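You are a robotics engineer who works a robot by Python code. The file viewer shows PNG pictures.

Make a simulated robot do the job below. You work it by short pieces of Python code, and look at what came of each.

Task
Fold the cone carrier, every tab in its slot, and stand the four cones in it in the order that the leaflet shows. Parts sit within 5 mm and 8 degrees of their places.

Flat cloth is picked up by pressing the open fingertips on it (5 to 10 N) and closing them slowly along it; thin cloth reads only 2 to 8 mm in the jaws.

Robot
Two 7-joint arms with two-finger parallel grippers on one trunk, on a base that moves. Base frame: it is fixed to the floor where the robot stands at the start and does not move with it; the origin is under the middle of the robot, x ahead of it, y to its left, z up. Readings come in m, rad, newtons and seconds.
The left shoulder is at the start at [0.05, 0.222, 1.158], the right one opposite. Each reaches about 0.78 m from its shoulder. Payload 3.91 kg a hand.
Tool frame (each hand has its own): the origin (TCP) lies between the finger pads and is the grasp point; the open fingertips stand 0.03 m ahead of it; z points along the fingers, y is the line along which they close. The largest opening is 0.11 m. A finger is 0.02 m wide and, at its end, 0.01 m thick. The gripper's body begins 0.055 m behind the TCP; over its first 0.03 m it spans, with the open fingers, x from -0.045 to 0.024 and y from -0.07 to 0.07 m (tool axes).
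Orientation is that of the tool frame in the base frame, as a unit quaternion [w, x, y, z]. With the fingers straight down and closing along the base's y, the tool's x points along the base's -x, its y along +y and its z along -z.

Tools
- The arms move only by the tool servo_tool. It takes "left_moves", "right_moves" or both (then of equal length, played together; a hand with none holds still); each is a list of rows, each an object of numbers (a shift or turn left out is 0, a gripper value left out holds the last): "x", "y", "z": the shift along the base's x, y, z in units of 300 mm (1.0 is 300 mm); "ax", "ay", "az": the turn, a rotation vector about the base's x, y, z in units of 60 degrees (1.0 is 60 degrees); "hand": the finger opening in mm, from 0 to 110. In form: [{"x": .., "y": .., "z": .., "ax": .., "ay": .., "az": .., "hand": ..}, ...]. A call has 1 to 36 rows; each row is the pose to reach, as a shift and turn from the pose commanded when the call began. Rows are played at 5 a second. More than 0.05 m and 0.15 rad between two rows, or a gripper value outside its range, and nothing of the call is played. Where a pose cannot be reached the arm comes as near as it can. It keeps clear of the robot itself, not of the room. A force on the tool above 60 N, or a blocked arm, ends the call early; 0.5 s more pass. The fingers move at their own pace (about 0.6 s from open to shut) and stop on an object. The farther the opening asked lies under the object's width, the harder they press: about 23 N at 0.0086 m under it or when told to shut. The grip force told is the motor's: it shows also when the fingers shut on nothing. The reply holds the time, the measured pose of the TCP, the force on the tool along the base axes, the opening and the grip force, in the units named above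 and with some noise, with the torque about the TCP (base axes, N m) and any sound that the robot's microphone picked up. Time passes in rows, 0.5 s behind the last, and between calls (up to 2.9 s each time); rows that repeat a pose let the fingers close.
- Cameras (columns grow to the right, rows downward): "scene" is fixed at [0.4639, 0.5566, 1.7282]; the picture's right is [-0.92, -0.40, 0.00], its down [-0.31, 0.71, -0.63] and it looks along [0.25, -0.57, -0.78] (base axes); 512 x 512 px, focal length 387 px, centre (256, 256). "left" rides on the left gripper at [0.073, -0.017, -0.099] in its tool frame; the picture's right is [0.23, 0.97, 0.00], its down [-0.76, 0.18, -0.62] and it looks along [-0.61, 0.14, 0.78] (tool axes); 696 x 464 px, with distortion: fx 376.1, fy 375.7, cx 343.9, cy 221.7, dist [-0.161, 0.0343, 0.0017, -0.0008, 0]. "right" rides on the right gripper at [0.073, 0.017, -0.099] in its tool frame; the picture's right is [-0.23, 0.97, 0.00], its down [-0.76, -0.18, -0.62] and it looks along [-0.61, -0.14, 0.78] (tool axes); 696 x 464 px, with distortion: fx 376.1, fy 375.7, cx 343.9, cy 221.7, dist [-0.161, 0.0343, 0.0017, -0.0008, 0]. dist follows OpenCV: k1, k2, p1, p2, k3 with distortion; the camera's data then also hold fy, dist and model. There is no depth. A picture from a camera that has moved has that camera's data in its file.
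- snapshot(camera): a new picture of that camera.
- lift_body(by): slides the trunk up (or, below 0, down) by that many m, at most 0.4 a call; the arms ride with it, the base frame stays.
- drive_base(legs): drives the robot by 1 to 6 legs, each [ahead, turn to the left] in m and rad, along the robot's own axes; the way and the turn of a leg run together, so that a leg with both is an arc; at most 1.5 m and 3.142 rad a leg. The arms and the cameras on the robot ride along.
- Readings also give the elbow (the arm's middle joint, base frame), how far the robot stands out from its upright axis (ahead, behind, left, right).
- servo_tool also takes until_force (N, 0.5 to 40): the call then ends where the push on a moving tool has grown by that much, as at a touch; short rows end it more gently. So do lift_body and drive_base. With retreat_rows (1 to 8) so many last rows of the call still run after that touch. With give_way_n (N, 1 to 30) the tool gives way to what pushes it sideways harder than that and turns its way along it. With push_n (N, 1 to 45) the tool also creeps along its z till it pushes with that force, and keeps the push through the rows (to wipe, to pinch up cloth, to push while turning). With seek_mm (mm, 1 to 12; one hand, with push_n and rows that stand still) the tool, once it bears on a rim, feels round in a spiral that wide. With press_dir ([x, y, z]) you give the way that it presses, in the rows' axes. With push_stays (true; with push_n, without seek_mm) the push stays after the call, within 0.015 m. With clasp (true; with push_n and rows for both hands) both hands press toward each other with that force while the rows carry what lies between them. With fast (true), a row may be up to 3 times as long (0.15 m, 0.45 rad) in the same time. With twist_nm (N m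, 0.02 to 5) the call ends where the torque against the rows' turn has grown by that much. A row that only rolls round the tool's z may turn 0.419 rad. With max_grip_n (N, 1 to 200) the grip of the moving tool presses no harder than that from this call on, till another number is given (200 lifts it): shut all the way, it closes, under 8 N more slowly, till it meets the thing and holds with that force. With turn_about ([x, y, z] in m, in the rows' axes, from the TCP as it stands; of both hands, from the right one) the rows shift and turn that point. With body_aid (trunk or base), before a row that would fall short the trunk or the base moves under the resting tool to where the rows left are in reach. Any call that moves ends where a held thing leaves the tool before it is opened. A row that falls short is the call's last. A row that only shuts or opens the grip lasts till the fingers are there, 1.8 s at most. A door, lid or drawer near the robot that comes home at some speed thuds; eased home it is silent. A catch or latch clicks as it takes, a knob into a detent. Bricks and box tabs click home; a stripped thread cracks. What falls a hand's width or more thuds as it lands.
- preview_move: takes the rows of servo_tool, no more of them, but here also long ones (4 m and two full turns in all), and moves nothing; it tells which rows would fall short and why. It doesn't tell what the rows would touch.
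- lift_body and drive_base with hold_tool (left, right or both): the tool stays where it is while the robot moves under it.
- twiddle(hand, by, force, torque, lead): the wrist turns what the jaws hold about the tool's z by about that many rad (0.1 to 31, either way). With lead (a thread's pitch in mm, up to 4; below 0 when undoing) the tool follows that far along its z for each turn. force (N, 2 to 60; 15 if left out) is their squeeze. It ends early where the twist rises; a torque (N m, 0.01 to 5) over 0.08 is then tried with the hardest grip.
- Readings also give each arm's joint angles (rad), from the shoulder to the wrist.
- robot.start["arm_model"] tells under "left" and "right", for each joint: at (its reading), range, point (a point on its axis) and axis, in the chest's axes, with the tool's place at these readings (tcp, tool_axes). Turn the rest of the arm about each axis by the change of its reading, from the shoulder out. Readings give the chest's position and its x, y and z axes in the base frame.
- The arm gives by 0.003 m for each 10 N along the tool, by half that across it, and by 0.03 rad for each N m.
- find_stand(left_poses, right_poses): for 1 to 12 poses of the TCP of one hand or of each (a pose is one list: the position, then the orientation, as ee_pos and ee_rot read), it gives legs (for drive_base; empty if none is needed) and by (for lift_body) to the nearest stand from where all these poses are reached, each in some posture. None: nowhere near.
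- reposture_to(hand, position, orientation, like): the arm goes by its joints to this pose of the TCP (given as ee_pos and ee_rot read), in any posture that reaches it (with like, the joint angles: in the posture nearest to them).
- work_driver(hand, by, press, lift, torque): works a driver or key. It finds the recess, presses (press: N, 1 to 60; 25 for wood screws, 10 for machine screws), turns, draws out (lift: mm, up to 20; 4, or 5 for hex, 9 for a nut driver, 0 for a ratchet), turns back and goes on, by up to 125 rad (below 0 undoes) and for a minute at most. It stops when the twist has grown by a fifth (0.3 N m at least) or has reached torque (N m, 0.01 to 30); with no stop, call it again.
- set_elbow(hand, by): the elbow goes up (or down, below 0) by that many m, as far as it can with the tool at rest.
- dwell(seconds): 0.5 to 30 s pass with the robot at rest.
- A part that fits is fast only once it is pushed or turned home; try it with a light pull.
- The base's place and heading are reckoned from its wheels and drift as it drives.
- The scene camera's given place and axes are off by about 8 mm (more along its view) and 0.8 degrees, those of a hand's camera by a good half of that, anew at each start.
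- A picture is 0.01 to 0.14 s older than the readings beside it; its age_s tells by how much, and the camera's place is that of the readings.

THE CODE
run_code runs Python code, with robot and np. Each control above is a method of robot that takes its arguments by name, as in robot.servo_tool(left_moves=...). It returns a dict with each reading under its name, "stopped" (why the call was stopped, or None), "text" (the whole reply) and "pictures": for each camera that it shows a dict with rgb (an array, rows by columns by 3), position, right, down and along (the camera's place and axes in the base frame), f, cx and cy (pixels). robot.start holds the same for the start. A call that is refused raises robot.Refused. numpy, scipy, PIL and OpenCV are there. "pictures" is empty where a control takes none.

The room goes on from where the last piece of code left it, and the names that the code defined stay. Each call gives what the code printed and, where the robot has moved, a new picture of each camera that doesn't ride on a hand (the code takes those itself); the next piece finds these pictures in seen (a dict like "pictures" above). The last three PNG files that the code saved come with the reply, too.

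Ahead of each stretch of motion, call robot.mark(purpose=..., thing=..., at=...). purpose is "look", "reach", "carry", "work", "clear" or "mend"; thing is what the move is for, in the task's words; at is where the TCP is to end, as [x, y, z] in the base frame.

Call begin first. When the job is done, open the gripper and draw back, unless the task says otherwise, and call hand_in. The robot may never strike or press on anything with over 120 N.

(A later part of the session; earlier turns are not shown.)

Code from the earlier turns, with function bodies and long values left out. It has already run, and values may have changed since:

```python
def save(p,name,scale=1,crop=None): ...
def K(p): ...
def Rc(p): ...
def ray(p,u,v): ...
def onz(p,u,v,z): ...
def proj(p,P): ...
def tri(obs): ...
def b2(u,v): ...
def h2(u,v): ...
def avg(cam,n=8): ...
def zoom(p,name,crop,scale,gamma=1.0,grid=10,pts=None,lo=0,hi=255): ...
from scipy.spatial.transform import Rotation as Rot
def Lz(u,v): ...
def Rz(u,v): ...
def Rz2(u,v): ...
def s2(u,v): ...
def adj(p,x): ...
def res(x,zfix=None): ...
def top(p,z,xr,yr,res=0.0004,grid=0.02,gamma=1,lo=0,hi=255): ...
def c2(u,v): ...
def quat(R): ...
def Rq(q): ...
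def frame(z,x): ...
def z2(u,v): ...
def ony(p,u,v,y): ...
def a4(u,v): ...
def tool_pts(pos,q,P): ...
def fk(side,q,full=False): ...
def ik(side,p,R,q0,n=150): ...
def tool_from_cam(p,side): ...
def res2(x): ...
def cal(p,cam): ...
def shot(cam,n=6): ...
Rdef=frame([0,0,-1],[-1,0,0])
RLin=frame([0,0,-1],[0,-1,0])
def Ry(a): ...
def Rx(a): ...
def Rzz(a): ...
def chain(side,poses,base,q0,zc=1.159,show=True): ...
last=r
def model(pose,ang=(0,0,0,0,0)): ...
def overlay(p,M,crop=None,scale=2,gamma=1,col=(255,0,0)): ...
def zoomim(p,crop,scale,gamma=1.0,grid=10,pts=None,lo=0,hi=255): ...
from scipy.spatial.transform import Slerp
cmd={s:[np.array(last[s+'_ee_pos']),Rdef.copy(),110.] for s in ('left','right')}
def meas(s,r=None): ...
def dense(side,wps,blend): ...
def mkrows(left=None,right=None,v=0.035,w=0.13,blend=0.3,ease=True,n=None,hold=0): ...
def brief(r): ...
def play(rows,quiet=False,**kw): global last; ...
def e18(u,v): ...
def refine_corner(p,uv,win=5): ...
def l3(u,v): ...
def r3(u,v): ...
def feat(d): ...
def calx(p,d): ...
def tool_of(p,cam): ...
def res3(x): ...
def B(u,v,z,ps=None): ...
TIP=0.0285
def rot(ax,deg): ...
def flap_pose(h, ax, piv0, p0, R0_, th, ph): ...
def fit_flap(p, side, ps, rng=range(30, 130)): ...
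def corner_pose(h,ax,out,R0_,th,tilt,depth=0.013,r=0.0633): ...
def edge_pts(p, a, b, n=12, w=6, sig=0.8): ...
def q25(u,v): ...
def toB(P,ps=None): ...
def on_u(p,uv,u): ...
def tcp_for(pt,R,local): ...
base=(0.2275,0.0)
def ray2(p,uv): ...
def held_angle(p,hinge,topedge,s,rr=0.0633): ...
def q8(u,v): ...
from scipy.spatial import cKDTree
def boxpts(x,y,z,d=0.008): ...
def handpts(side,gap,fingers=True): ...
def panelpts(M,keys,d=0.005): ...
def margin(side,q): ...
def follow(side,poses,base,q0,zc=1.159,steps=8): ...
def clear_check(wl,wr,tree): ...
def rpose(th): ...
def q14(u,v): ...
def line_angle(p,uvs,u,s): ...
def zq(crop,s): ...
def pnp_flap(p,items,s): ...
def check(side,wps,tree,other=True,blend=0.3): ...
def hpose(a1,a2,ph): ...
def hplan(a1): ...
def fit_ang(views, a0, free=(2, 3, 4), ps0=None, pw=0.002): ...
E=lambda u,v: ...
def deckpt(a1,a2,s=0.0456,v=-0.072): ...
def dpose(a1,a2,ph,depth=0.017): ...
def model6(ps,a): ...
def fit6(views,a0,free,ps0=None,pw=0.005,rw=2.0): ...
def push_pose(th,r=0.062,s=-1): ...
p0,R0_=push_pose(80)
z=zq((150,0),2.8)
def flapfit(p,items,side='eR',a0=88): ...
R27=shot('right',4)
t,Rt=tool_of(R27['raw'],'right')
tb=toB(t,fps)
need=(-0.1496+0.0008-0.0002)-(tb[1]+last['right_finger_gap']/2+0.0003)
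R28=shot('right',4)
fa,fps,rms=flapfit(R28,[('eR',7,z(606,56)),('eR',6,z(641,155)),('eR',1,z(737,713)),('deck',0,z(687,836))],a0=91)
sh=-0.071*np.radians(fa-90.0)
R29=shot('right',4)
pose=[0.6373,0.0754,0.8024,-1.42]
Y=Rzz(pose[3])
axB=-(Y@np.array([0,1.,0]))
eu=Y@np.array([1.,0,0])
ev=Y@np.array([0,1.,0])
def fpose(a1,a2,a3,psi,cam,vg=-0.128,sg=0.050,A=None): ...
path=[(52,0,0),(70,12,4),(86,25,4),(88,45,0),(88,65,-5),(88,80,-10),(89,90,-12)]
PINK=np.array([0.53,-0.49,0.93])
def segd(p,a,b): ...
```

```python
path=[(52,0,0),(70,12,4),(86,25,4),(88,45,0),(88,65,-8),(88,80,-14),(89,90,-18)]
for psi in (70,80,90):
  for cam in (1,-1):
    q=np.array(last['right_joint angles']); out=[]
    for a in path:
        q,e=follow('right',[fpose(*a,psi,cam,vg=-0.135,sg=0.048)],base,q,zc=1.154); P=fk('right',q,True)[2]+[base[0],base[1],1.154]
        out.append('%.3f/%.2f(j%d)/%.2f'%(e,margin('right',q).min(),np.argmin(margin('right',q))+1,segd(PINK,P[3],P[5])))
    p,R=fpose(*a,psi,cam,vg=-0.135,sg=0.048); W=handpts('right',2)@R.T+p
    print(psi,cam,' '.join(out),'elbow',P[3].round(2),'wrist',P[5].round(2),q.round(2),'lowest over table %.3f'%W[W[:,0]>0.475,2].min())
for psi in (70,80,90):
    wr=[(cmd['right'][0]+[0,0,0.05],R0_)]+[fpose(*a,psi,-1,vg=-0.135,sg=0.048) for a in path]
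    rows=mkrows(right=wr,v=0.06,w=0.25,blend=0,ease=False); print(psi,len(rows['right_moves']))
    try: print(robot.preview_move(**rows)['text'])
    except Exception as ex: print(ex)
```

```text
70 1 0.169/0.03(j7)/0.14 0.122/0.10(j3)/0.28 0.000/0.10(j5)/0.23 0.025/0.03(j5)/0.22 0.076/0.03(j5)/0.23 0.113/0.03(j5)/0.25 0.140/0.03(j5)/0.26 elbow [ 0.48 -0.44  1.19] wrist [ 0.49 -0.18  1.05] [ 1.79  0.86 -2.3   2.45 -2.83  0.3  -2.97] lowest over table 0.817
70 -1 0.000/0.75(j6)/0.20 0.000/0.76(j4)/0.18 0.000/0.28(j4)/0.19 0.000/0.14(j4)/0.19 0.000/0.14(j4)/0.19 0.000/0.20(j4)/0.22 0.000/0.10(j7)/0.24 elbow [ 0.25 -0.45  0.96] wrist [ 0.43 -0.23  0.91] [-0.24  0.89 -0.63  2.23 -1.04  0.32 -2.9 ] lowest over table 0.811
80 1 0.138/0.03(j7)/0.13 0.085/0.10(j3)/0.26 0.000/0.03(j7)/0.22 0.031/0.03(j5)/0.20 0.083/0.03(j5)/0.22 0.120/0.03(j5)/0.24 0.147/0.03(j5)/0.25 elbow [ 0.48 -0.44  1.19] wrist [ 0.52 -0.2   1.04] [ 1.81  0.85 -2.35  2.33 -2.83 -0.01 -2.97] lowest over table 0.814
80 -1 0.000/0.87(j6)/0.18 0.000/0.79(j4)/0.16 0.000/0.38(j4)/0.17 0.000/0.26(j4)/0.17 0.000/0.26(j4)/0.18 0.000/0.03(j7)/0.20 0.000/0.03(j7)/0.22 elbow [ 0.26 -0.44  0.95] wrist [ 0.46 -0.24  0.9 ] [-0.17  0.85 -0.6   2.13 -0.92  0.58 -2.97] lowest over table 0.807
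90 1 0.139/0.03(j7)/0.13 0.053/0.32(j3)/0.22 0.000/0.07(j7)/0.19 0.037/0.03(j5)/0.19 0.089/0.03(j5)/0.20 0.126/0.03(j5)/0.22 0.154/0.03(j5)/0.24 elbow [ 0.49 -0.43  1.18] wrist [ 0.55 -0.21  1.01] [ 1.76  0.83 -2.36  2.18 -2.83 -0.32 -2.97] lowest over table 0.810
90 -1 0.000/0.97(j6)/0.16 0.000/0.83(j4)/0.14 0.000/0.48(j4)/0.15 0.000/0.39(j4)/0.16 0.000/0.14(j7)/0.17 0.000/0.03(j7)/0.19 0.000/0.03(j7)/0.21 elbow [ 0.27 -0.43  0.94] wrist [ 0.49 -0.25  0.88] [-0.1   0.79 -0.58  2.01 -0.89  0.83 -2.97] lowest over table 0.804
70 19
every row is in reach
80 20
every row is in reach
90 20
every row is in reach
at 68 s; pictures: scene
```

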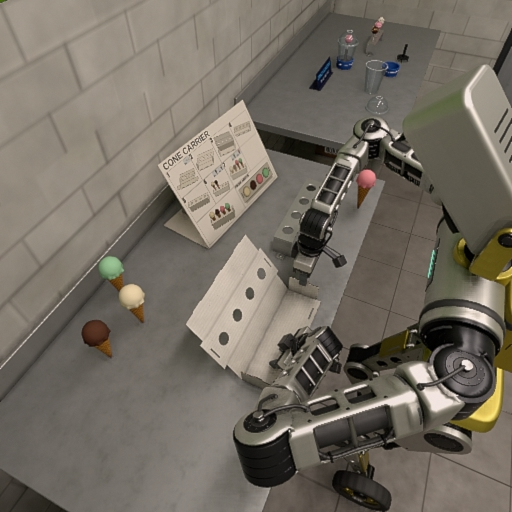

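```python
PSI=70; VG=-0.135; SG=0.048
def F(a1,a2,a3,**k): return fpose(a1,a2,a3,PSI,-1,vg=VG,sg=SG,**k)
pF,RF=F(51.5,-0.8,-1)
cmd['right'][0]=cmd['right'][0]+[0.0005,0,-0.0012]
pc=cmd['right'][0]; pre=pF-RF[:,2]*0.055
Rmid=Slerp([0,1],Rot.from_matrix([cmd['right'][1],RF]))([0.08,0.6]).as_matrix()
wr=[(pc+[0,0.003,0.035],Rmid[0],30),([0.70,-0.135,0.975],Rmid[1],30),(pre,RF,30)]
tall=cKDTree(panelpts(model(pose,(86,90,51.5,-0.8,-1)),['eL','eR','front','back','deck']))
dm,dh=check('right',wr,tall); print(dm.round(3),dh.min())
rows=mkrows(right=wr,v=0.03,w=0.13); pv=robot.preview_move(**rows)['text']; print(len(rows['right_moves']),pv)
q=np.array(last['right_joint angles']); X=dense('right',wr,0.3)
for a in X[20::20]:
    q,e=follow('right',[(a[:3],Rot.from_rotvec(a[3:6]).as_matrix()@cmd['right'][1])],base,q,zc=1.154); P=fk('right',q,True)[2]+[base[0],base[1],1.154]
    print('%.3f %.2f'%(e,segd(PINK,P[3],P[5])),P[3].round(2),P[5].round(2),q.round(2))
```

```text
[0.001 0.002 0.003 0.005 0.011 0.017 0.024 0.034 0.047 0.03  0.035 0.041 0.035 0.029 0.026 0.016 0.011 0.01  0.016] 0.09172681813452412
20 every row is in reach
0.000 0.27 [ 0.54 -0.36  1.16] [ 0.6  -0.09  1.09] [ 1.62  0.55 -1.84  1.98 -1.59  1.32 -1.65]
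0.000 0.27 [ 0.54 -0.36  1.17] [ 0.61 -0.09  1.1 ] [ 1.63  0.56 -1.82  1.97 -1.52  1.34 -1.64]
0.000 0.26 [ 0.54 -0.37  1.17] [ 0.63 -0.1   1.11] [ 1.63  0.58 -1.78  1.89 -1.4   1.36 -1.65]
0.000 0.25 [ 0.53 -0.38  1.16] [ 0.69 -0.14  1.12] [ 1.6   0.61 -1.72  1.68 -1.17  1.43 -1.67]
0.000 0.24 [ 0.53 -0.38  1.15] [ 0.75 -0.19  1.11] [ 1.54  0.61 -1.67  1.39 -0.93  1.53 -1.63]
0.000 0.23 [ 0.54 -0.37  1.13] [ 0.79 -0.24  1.09] [ 1.49  0.59 -1.64  1.13 -0.73  1.61 -1.53]
0.000 0.23 [ 0.54 -0.36  1.12] [ 0.81 -0.27  1.07] [ 1.43  0.55 -1.61  0.94 -0.58  1.62 -1.38]
0.000 0.22 [ 0.54 -0.35  1.1 ] [ 0.82 -0.29  1.05] [ 1.37  0.52 -1.57  0.83 -0.45  1.56 -1.21]
0.000 0.21 [ 0.54 -0.35  1.09] [ 0.81 -0.29  1.02] [ 1.32  0.52 -1.54  0.8  -0.33  1.44 -1.03]
at 68 s; pictures: scene
```

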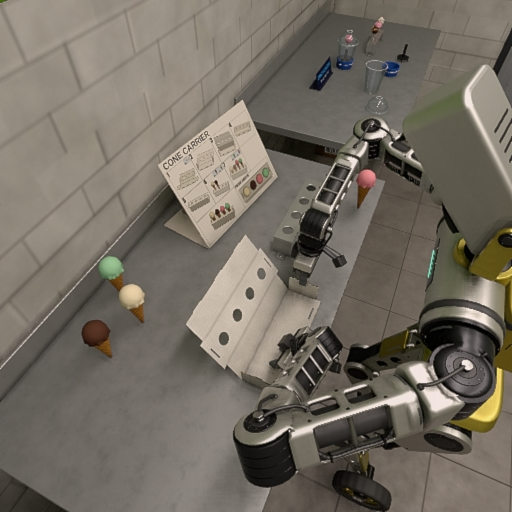

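```python
robot.mark(purpose='reach',thing='front wall of the cone carrier',at=list(map(float,pF)))
play(rows); print(last['right_elbow'])
R30=shot('right',4); save(overlay(R30,model(pose,(86,90,51.5,-0.8,-1)),None,1.8),'a.png')
```

```text
stopped: None
t: 72.8
left_ee_pos: [0.569, 0.14, 0.833]
left_ee_rot: [0.246, 0.088, 0.965, -0.023]
left_contact_force: [-0.5, -0.1, 14.2]
left_still pressing with: 14
left_moment: [0.07, -0.11, 0.08]
left_finger_gap: 0.0366
left_gripper_force: 0.8
left_joint angles: [1.515, 0.752, -2.215, 2.346, -2.66, 1.176, -1.37]
right_ee_pos: [0.775, -0.114, 0.975]
right_ee_rot: [-0.578, 0.689, 0.394, 0.189]
right_contact_force: [0.3, 0.7, 0.6]
right_moment: [0.0, -0.02, -0.02]
right_finger_gap: 0.0291
right_gripper_force: 0.0
right_joint angles: [1.319, 0.525, -1.541, 0.803, -0.33, 1.438, -1.03]
right joints allow a turn about the tool's z of: [4.363, -2.094]
chest position: [0.2272, -0.0005, 1.1533]
left meas-cmd mm [-1.2 -1.8 -0.3] deg [-0.  -0.2  0.5]
right meas-cmd mm [0.6 0.7 0.5] deg [ 0.   0.1 -0.2]
[0.538, -0.3546, 1.0883]
at 73 s; pictures: scene, a.png
```

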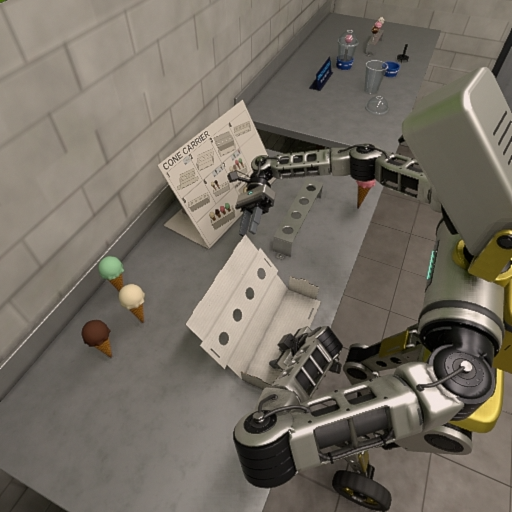

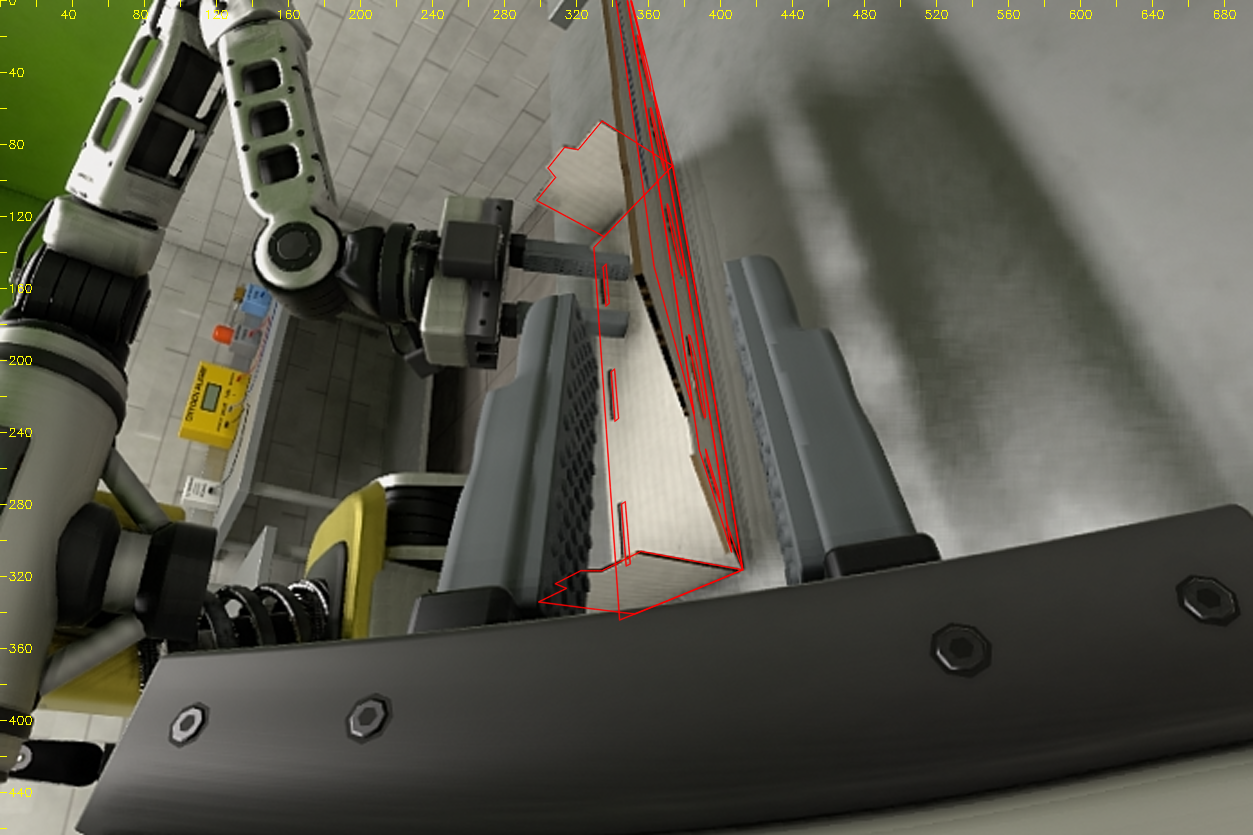

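```python
pF,RF=F(52.2,-0.8,-1)
cmd['right'][0]=cmd['right'][0]+[0.0005,0.0005,0.0003]
play(mkrows(right=[(pF,RF,16)],v=0.016),quiet=True)
play({'right_moves':[{'hand':0}]},max_grip_n=25)
R31=shot('right',4); save(overlay(R31,model(pose,(86,90,52.2,-0.8,-1)),None,1.8),'a.png')
```

```text
left meas-cmd mm [-1.2 -1.9 -0.3] deg [-0.  -0.2  0.5]
right meas-cmd mm [-2.   0.5  0.4] deg [-0.3  0.2  0.1]
stopped: None
t: 75.0
left_ee_pos: [0.569, 0.1399, 0.833]
left_ee_rot: [0.246, 0.088, 0.965, -0.023]
left_contact_force: [0.1, 0.7, 14.0]
left_mean force: [-1.0, 0.89, 14.13]
left_still pressing with: 14
left_moment: [0.08, -0.07, 0.11]
left_finger_gap: 0.0366
left_gripper_force: 1.2
left_joint angles: [1.515, 0.752, -2.215, 2.346, -2.66, 1.176, -1.37]
right_ee_pos: [0.7597, -0.0622, 0.9619]
right_ee_rot: [-0.575, 0.689, 0.399, 0.19]
right_contact_force: [-0.4, -0.3, 0.3]
right_mean force: [-0.13, 0.5, -0.26]
right_moment: [0.01, -0.04, -0.04]
right_finger_gap: 0.0013
right_gripper_force: 23.1
right_joint angles: [1.29, 0.503, -1.539, 0.946, -0.358, 1.274, -1.005]
right joints allow a turn about the tool's z of: [4.363, -2.094]
chest position: [0.2272, -0.0005, 1.1533]
left meas-cmd mm [-1.2 -1.9 -0.3] deg [-0.  -0.2  0.5]
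right meas-cmd mm [-1.9  0.5  0.2] deg [-0.3  0.2  0.1]
at 75 s; pictures: scene, a.png
```

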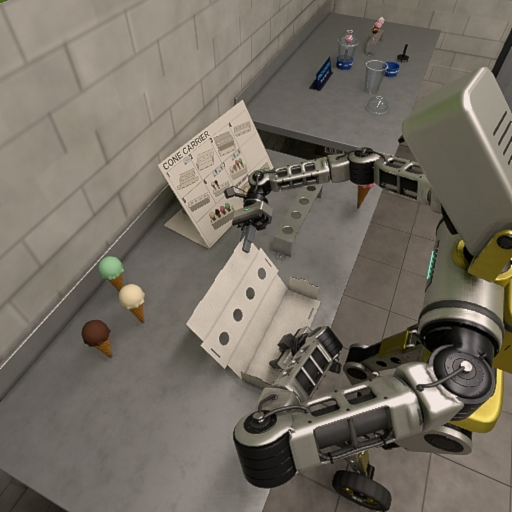

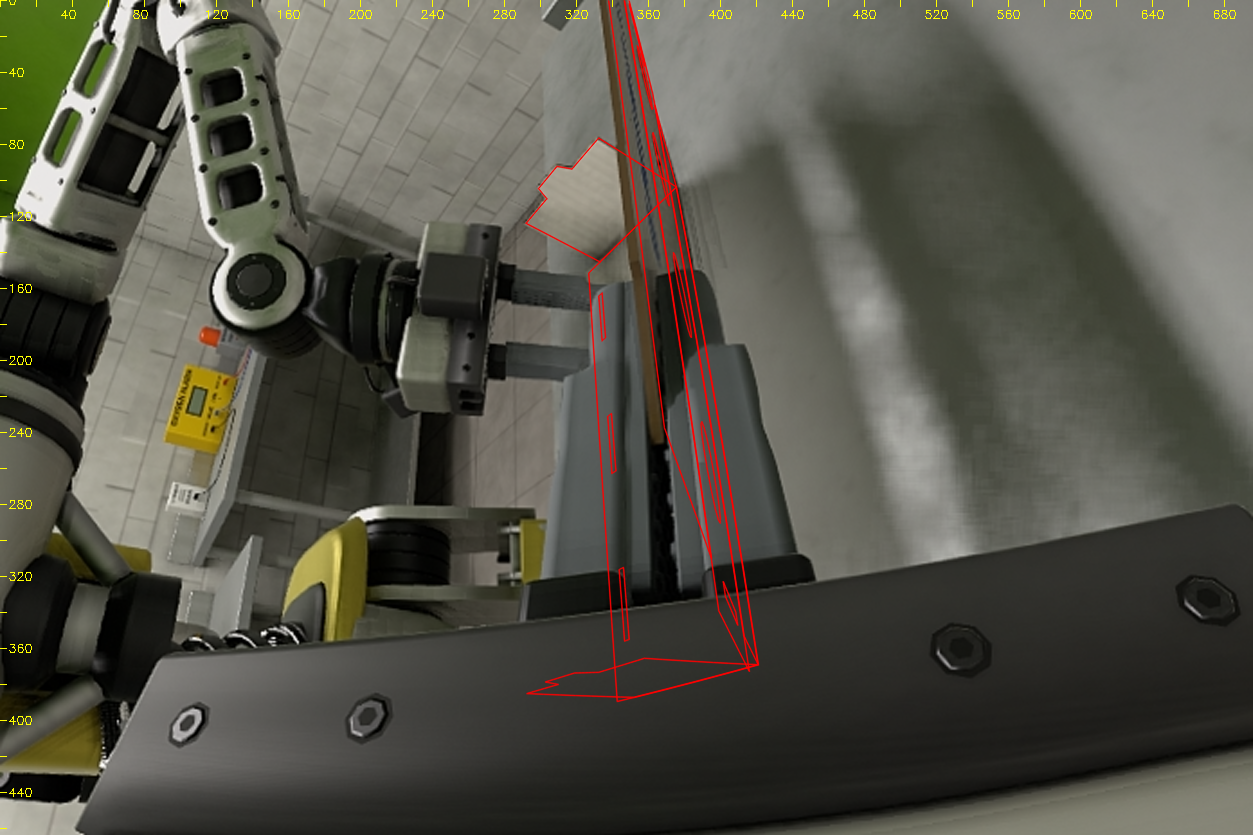

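```python
SG=0.0470
cmd['right'][0]=cmd['right'][0]+[-0.001,0.0003,0]
st1=[(60,4,-1),(68,9,0),(76,15,0),(82,22,-1),(85,31,-3)]
wr=[F(*a) for a in st1]
pl,Rl=meas('left'); VL=handpts('left',37)@Rl.T+pl
print([round(cKDTree(panelpts(model(pose,(86,90)+a),['deck','front'])).query(VL)[0].min(),3) for a in st1])
rows=mkrows(right=wr,v=0.022,w=0.11,blend=0.3,hold=2); print(robot.preview_move(**rows)['text'])
robot.mark(purpose='work',thing='back wall and deck of the cone carrier (fold over)',at=list(map(float,F(88,92,-18)[0])))
play(rows); print(last['right_elbow'])
R32=shot('right',4); L32=shot('left',3); M=model(pose,(86,90)+st1[-1])
save(overlay(R32,M,None,1.8),'a.png'); save(overlay(L32,M,None,1.8),'b.png')
```

```text
[np.float64(0.089), np.float64(0.078), np.float64(0.061), np.float64(0.045), np.float64(0.031)]
every row is in reach
stopped: None
t: 77.9
left_ee_pos: [0.569, 0.14, 0.833]
left_ee_rot: [0.247, 0.089, 0.965, -0.024]
left_contact_force: [-0.4, -1.0, 13.4]
left_mean force: [-0.26, 0.46, 13.71]
left_still pressing with: 14
left_moment: [0.08, -0.05, 0.07]
left_finger_gap: 0.0366
left_gripper_force: 1.3
left_joint angles: [1.518, 0.754, -2.213, 2.349, -2.656, 1.178, -1.372]
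right_ee_pos: [0.5812, -0.0587, 0.9939]
right_ee_rot: [-0.272, 0.493, 0.643, 0.519]
right_contact_force: [-0.5, 0.7, 4.0]
right_mean force: [-0.19, 0.95, 3.53]
right_moment: [-0.09, -0.09, -0.04]
right_finger_gap: 0.0012
right_gripper_force: 23.2
right_joint angles: [1.211, 1.141, -1.559, 2.241, -0.908, 0.316, -1.475]
right joints allow a turn about the tool's z of: [6.109, -1.745]
chest position: [0.2271, 0.0006, 1.1547]
left meas-cmd mm [-1.2 -1.8 -0.3] deg [-0.1 -0.3  0.3]
right meas-cmd mm [-0.1 -0.4  1.7] deg [ 0.  -0.5 -0.1]
[0.4139, -0.4835, 1.1041]
at 78 s; pictures: scene, a.png, b.png
```

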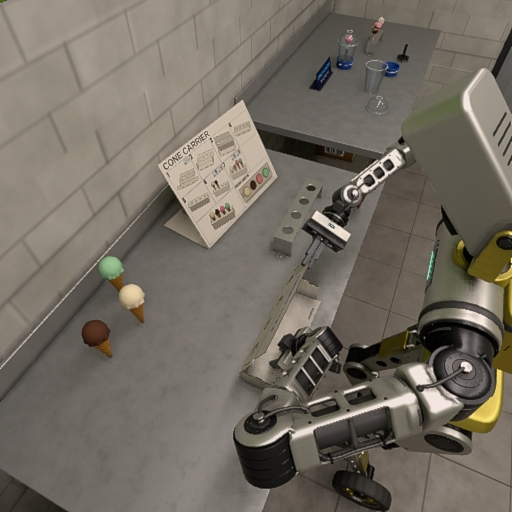

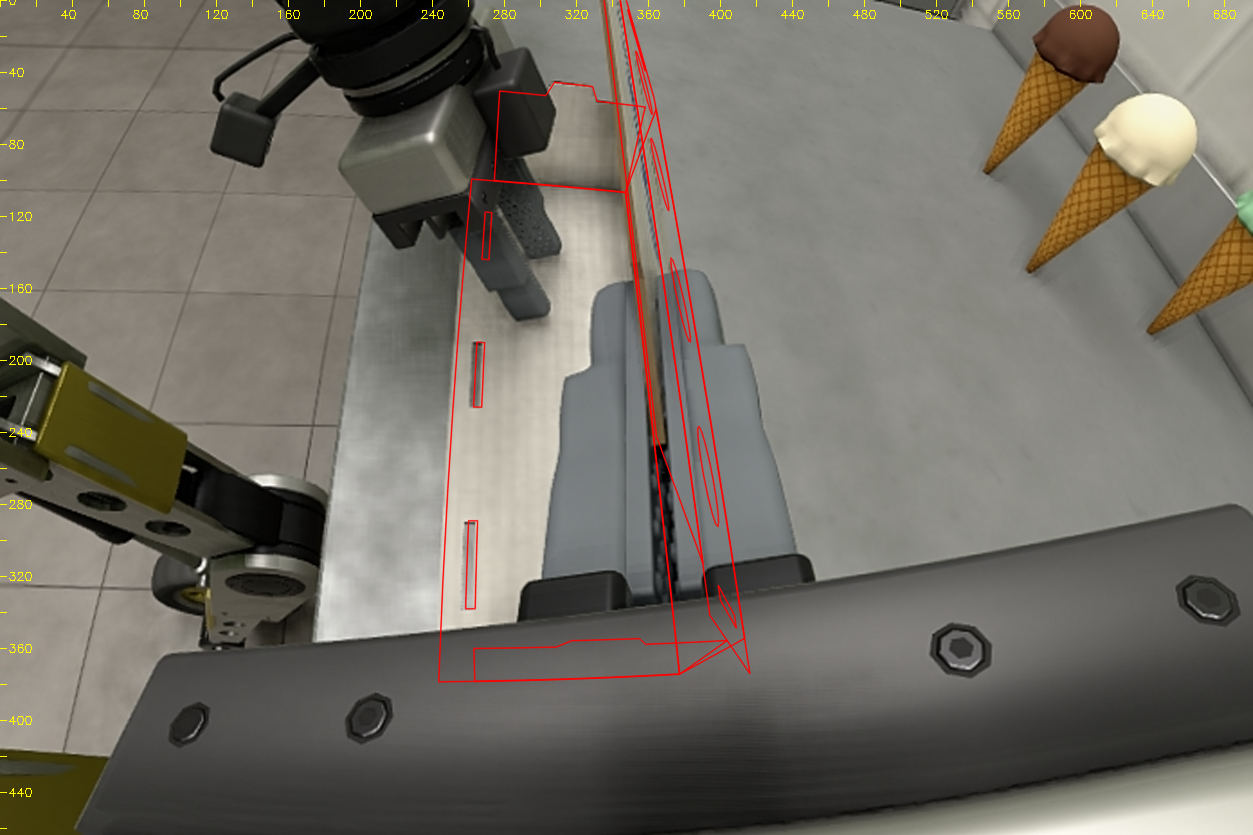

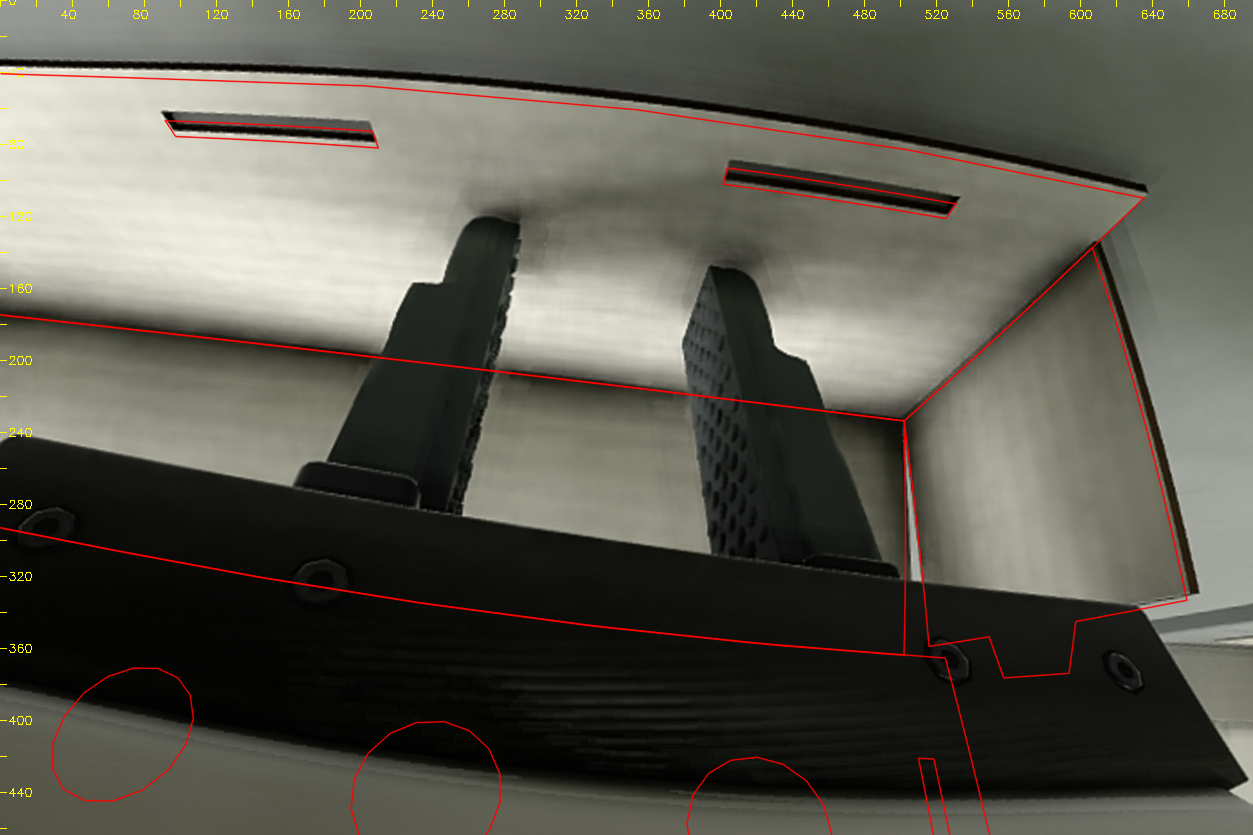

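```python
def tipat(P,R): return B(*P)-R[:,2]*TIP
cmd['left'][0]=meas('left')[0]-[0,0,0.004]; cmd['left'][1]=meas('left')[1]
RN=Y@Rx(-50)@RLin
def nudge_pose(v,z=0.046,u=-0.043): return B(u,v,z)-RN@np.array([0.01,0,TIP])
Ra=Y@Rx(-3)@Rzz(-6)@Ry(-26)@Rdef; Rb=Y@Rx(-20)@Ry(-20)@Rzz(10)@Rdef; Rc3=Y@Rx(-42)@Ry(-6)@Rzz(55)@Rdef
wl=[(tipat((-0.082,0.075,0.045),Ra),Ra,30),(tipat((-0.112,0.150,0.088),Rb),Rb,30),(tipat((-0.075,0.205,0.075),Rc3),Rc3,30),(nudge_pose(0.165),RN,30)]
tall=cKDTree(panelpts(model(pose,(86,90,87,30,-3)),['eL','front','back','deck']))
dm,dh=check('left',wl,tall); print(dm.round(3),dh.min())
rows=mkrows(left=wl,v=0.03,w=0.13); print(len(rows['left_moves']),robot.preview_move(**rows)['text'])
chain('left',[w[:2] for w in wl],base,last['left_joint angles'],zc=1.154)
W=handpts('left',30)@RN.T+nudge_pose(0.151)
for a in ((87,45,-3),(87,65,-8),(87,80,-14),(89,91,-18)): print(a,cKDTree(panelpts(model(pose,(90,90)+a),['deck','front'])).query(W)[0].min())
```

```text
[0.02  0.023 0.029 0.032 0.033 0.034 0.036 0.034 0.028 0.017 0.012 0.019 0.017 0.006 0.016 0.026 0.03  0.032 0.032 0.031 0.026 0.022 0.019 0.015
 0.012] 0.11714707633057529
20 left hand would fall short: row 4, 5, 6, 7 (row 4: joint 4 at its end (1 is at the shoulder); short by 0.027 m and 0.122 rad; another posture of the arm reaches the last pose; with body_aid the robot looks for a place from which the rows are in reach)
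left [0.545 0.155 0.873] [ 1.66  0.85 -2.22  2.48 -2.51  1.17 -1.37] err 0.0057 elbow [0.49 0.44 1.16]
left [0.52  0.238 0.916] [ 2.19  1.62 -2.54  2.48 -1.88  0.9  -2.03] err 0.0152 elbow [0.28 0.52 1.14]
left [0.565 0.301 0.898] [ 2.13  1.57 -2.54  1.96 -0.93  0.93 -2.15] err 0.0000 elbow [0.3  0.52 1.15]
left [0.599 0.27  0.859] [ 1.82  1.2  -2.5   1.7  -0.38  0.85 -1.97] err 0.0000 elbow [0.4  0.5  1.17]
(87, 45, -3) 0.01583649036905487
(87, 65, -8) 0.013546634480392164
(87, 80, -14) 0.011572564248272858
(89, 91, -18) 0.007944338903519324
at 78 s; pictures: scene
```

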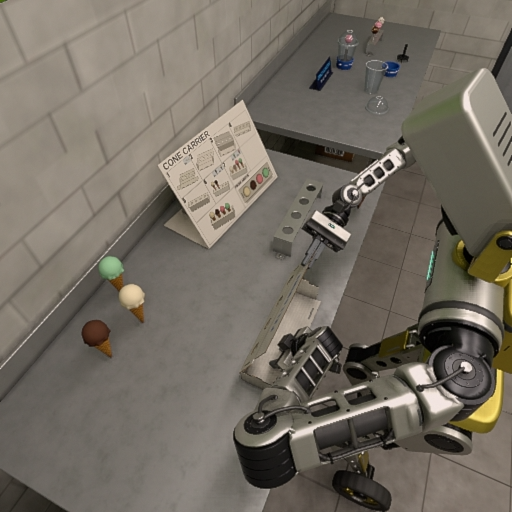

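```python
Ra=Y@Rx(-3)@Rzz(-6)@Ry(-16)@Rdef; Rb=Y@Rx(-16)@Ry(-10)@Rzz(6)@Rdef; Rc3=Y@Rx(-40)@Ry(-4)@Rzz(50)@Rdef
wl=[(tipat((-0.102,0.080,0.030),Ra),Ra,30),(tipat((-0.120,0.165,0.040),Rb),Rb,30),(tipat((-0.085,0.215,0.050),Rc3),Rc3,30),(nudge_pose(0.163,0.042),RN,30)]
dm,dh=check('left',wl,tall); print(dm.round(3),dh.min())
rows=mkrows(left=wl,v=0.03,w=0.13); pv=robot.preview_move(**rows)['text']; print(len(rows['left_moves']),pv)
if pv.startswith('every') and dm[:-2].min()>0.011:
    robot.mark(purpose='mend',thing='left end flap of the cone carrier (set upright again)',at=list(map(float,nudge_pose(0.1504,0.042))))
    play(rows)
    L33=shot('left',4); R33=shot('right',3); M=model(pose,(86,90,87,30,-3))
    save(overlay(L33,M,None,1.8),'a.png'); save(overlay(R33,M,None,1.8),'b.png')
```

```text
[0.02  0.023 0.027 0.033 0.032 0.033 0.033 0.028 0.021 0.016 0.019 0.025 0.019 0.013 0.012 0.018 0.023 0.03  0.035 0.035 0.031 0.026 0.021 0.015
 0.01 ] 0.11739478045442191
20 every row is in reach
stopped: None
t: 82.3
left_ee_pos: [0.6, 0.2689, 0.8534]
left_ee_rot: [-0.306, -0.632, 0.647, -0.298]
left_contact_force: [0.0, 0.2, 0.8]
left_moment: [-0.01, 0.01, -0.02]
left_finger_gap: 0.0306
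left_gripper_force: 0.1
left_joint angles: [1.527, 1.258, -2.149, 1.682, -0.539, 0.89, -1.868]
right_ee_pos: [0.5818, -0.0592, 0.9944]
right_ee_rot: [-0.273, 0.494, 0.642, 0.518]
right_contact_force: [-1.7, 0.5, 4.4]
right_moment: [-0.03, -0.05, 0.01]
right_finger_gap: 0.0012
right_gripper_force: 23.3
right_joint angles: [1.215, 1.14, -1.571, 2.236, -0.885, 0.314, -1.503]
left joints allow a turn about the tool's z of: [1.222, -5.061]
chest position: [0.2276, 0.0003, 1.1564]
left meas-cmd mm [ 0.9  1.2 -1.7] deg [-0.6  0.1  0. ]
right meas-cmd mm [ 0.5 -0.9  2.2] deg [ 0.  -0.3 -0.2]
at 82 s; pictures: scene, a.png, b.png
```

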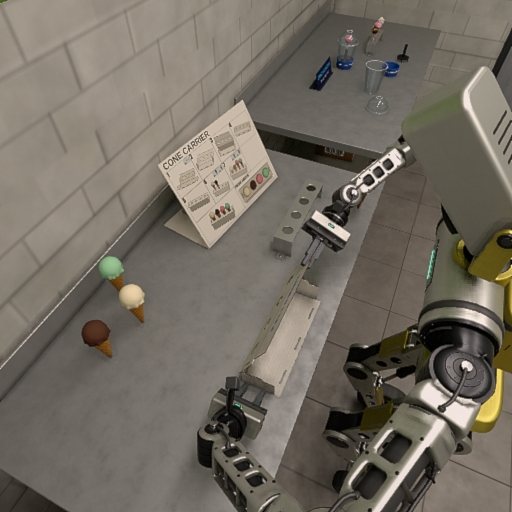

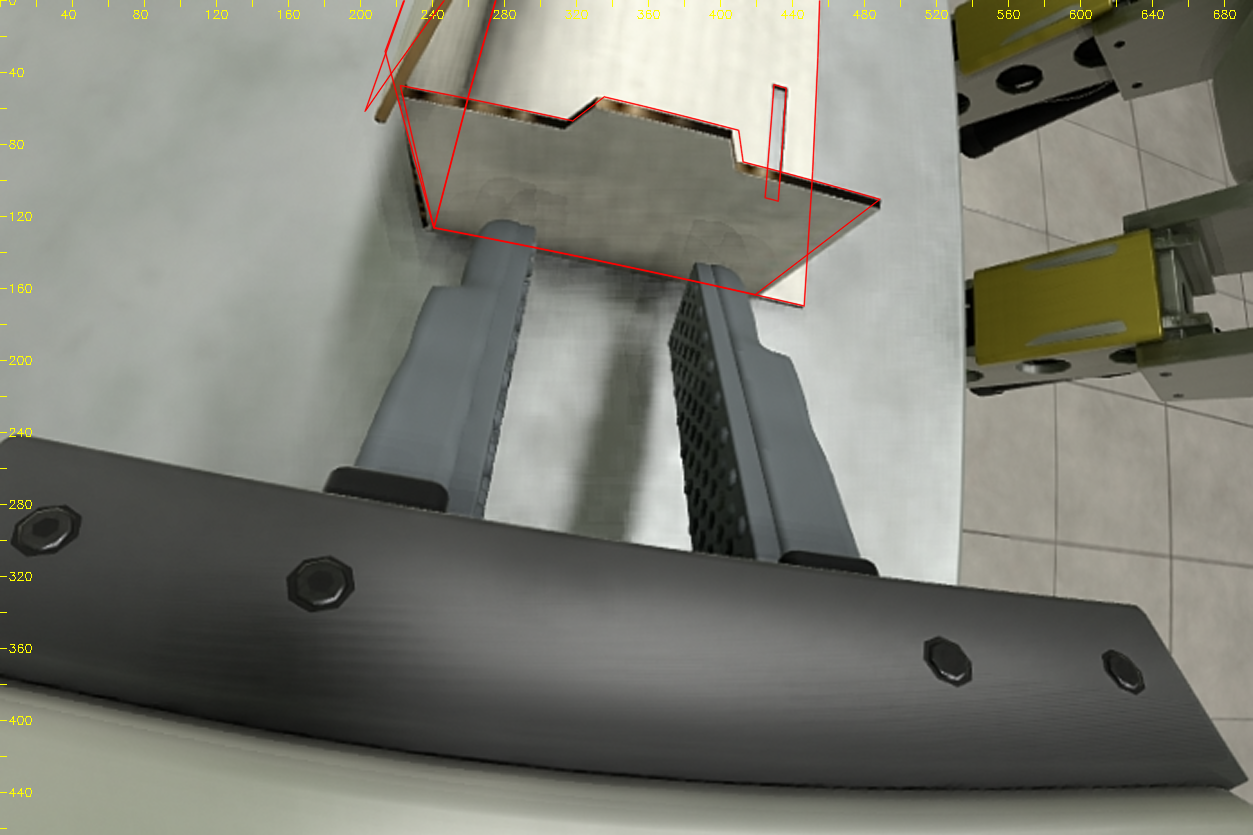

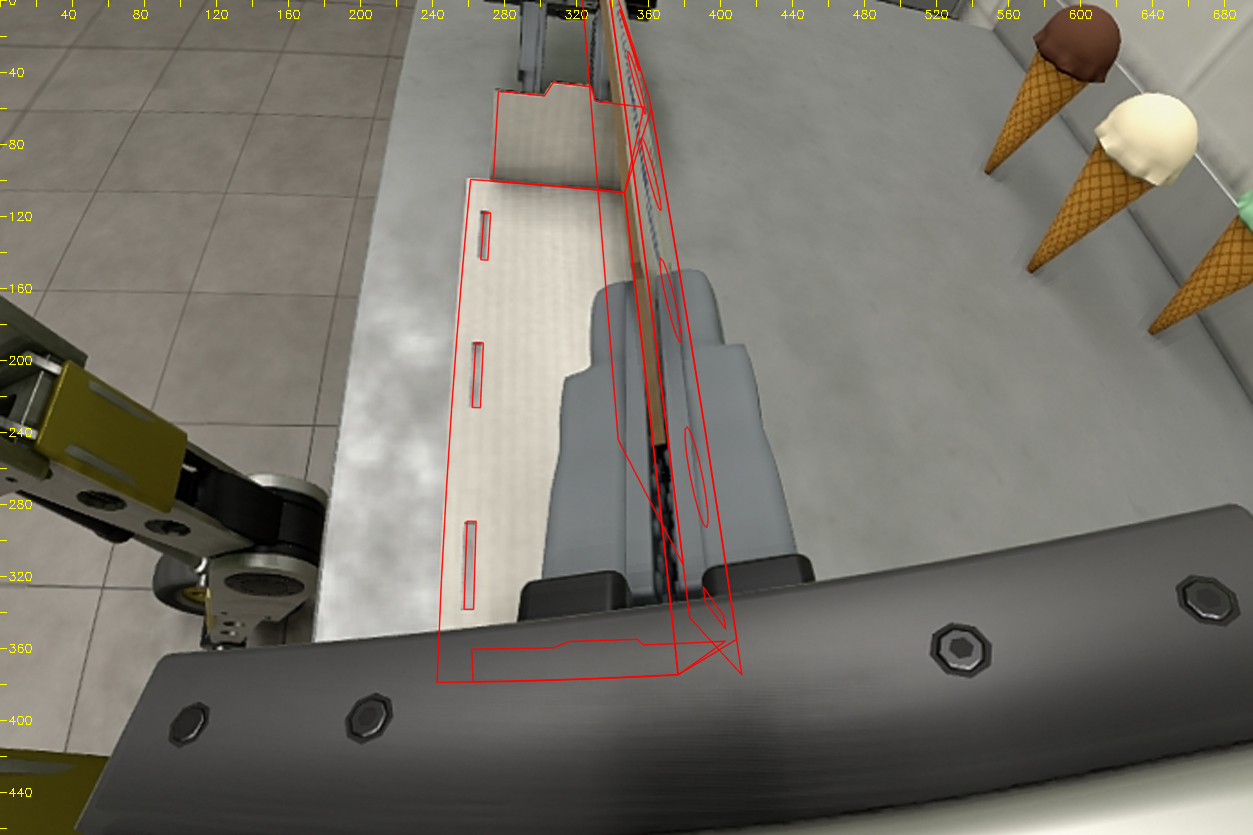

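```python
def lfit(p,items,a0,free=(0,2)):
    a,ps,rms=fit6([(p,items)],a0,free,rw=0.15); return a,ps,rms
a,ps,rms=lfit(L33,[('floor',3,E(805,305)),('eL',7,E(758,294)),('eL',0,E(435,228)),('eL',6,E(879,204)),('eL',1,E(402,90)),('deck',3,E(379,120))],[86,90,88,27,-3]); print(a,ps,rms)
t,Rt=tool_of(L33['raw'],'left'); tipB=toB(t+Rt@np.array([0.0096,0,0.0273]),ps); print(tipB)
need=(0.1496+0.0008)-tipB[1]; print(need)
play(mkrows(left=[(cmd['left'][0]+ev*(need+0.0009),RN)],n=3),quiet=True)
L34=shot('left',4); save(overlay(L34,model(ps[:4],(90,90,88.5,27,-3)),(170,0,530,230),3.5),'a.png')
```

```text
[85.7253 90.     88.6356 27.     -3.    ] [ 0.6375  0.0757  0.8022 -1.1534 -0.1171  0.0356] 0.5898489697780139
[-0.0416  0.164   0.0406]
-0.013559152632052762
left meas-cmd mm [ 0.5  1.3 -1.3] deg [-0.5 -0.2  0. ]
right meas-cmd mm [ 0.5 -0.9  2.1] deg [ 0.  -0.3 -0.2]
at 83 s; pictures: scene, a.png
```

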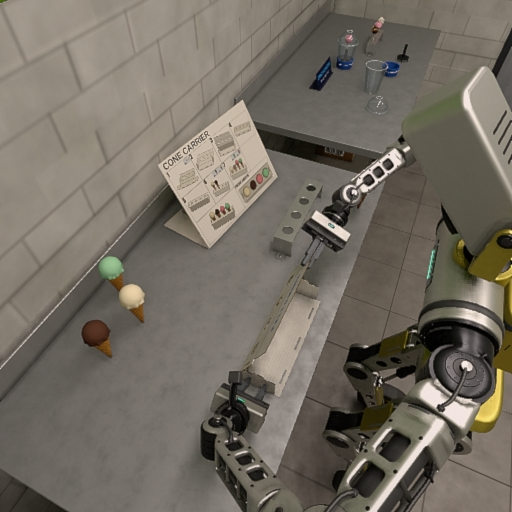

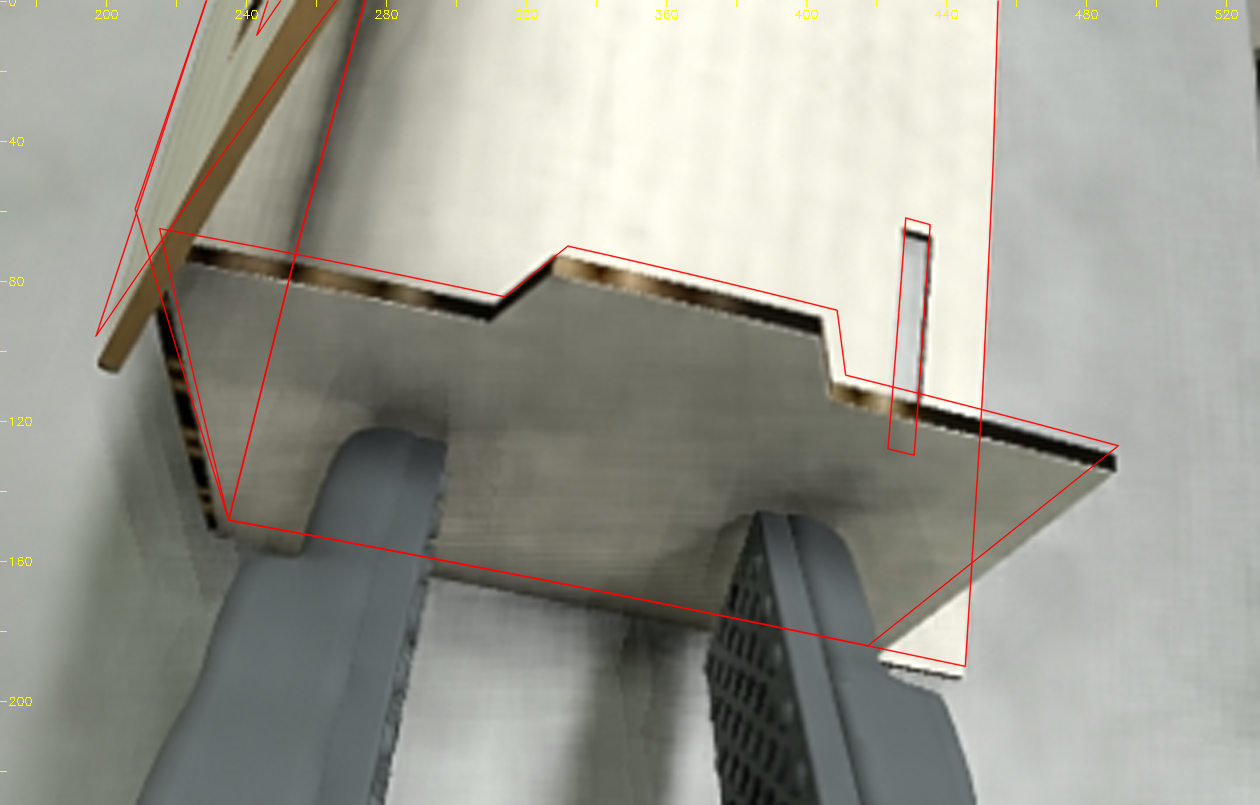

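```python
z=zq((170,0),3.5)
a,ps,rms=lfit(L34,[('floor',3,z(962,674)),('eL',6,z(1115,463)),('deck',3,z(108,368)),('eL',0,z(226,532)),('s2',1,z(918,232)+np.array([-3.5,-1])*1.0)],[89,90,88,27,-3]); print(a,ps,rms)
cmd['right'][0]=cmd['right'][0]+[0.0003,-0.0005,0.001]
st2=[(84.5,42,-4),(85,54,-7),(85.5,66,-10),(86,78,-14)]
wr=[F(*a_) for a_ in st2]
rows=mkrows(right=wr,v=0.022,w=0.11,blend=0.3,hold=2); print(robot.preview_move(**rows)['text'])
q=np.array(last['right_joint angles'])
for w in wr+[F(88,92,-18)]:
    q,e=follow('right',[w],base,q,zc=1.156); P=fk('right',q,True)[2]+[base[0],base[1],1.156]; print('%.3f %.2f'%(e,segd(PINK,P[3],P[5])),P[3].round(2),P[5].round(2),q.round(2))
```

```text
[90.1212 90.     89.5475 27.     -3.    ] [ 0.6379  0.0774  0.8018 -0.9251 -0.1018  0.018 ] 0.48200044994264646
every row is in reach
0.000 0.19 [ 0.4  -0.49  1.1 ] [ 0.52 -0.24  1.03] [ 1.13  1.17 -1.59  2.31 -0.98  0.19 -1.64]
0.000 0.19 [ 0.38 -0.49  1.08] [ 0.49 -0.23  1.01] [ 0.95  1.19 -1.55  2.36 -1.06  0.09 -1.85]
0.000 0.19 [ 0.35 -0.49  1.05] [ 0.47 -0.23  0.98] [ 0.56  1.18 -1.28  2.37 -1.1   0.07 -2.14]
0.000 0.21 [ 0.31 -0.48  1.01] [ 0.45 -0.23  0.95] [ 0.12  1.09 -0.93  2.32 -1.06  0.15 -2.5 ]
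0.000 0.24 [ 0.25 -0.44  0.96] [ 0.43 -0.23  0.9 ] [-0.24  0.88 -0.63  2.21 -1.    0.34 -2.96]
at 83 s; pictures: scene
```

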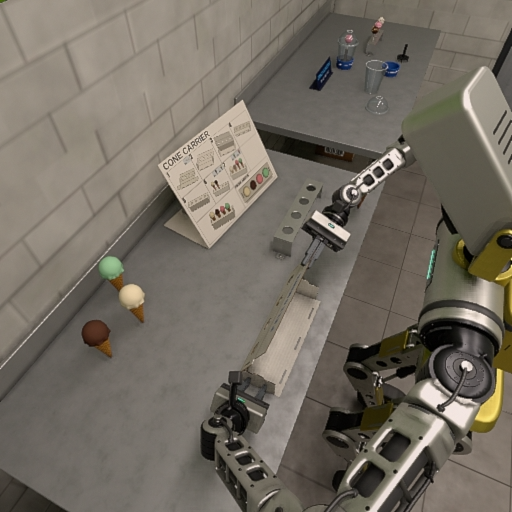

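```python
robot.mark(purpose='work',thing='deck of the cone carrier (fold down onto the end tabs)',at=list(map(float,F(88,92,-18)[0])))
play(rows); print(last['right_elbow'])
L35=shot('left',4); R35=shot('right',4); M=model(pose,(90,90)+st2[-1])
save(overlay(L35,M,(150,0,600,260),2.8),'a.png'); save(overlay(R35,M,None,1.8),'b.png'); save(zoomim(seen['scene'],(210,230,350,420),6),'c.png')
```

```text
stopped: None
t: 85.5
left_ee_pos: [0.5991, 0.2565, 0.854]
left_ee_rot: [-0.306, -0.631, 0.648, -0.299]
left_contact_force: [0.4, -0.1, 0.6]
left_mean force: [-0.47, -0.31, -0.28]
left_moment: [0.0, 0.01, -0.02]
left_finger_gap: 0.0306
left_gripper_force: 0.1
left_joint angles: [1.527, 1.246, -2.145, 1.71, -0.55, 0.857, -1.841]
right_ee_pos: [0.5109, -0.0574, 0.9157]
right_ee_rot: [-0.054, 0.305, 0.7, 0.643]
right_contact_force: [-0.6, 0.4, 2.7]
right_mean force: [-0.47, 0.24, 2.53]
right_moment: [-0.04, -0.23, 0.05]
right_finger_gap: 0.0012
right_gripper_force: 22.8
right_joint angles: [0.096, 1.077, -0.904, 2.32, -1.082, 0.164, -2.487]
right joints allow a turn about the tool's z of: [6.283, -0.698]
chest position: [0.2277, 0.0004, 1.1564]
left meas-cmd mm [ 0.4  1.5 -1.1] deg [-0.6 -0.1 -0.1]
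right meas-cmd mm [ 0.7 -0.9  0. ] deg [ 0.2 -0.2  0.2]
[0.3044, -0.4796, 1.0049]
at 86 s; pictures: scene, a.png, b.png, c.png
```

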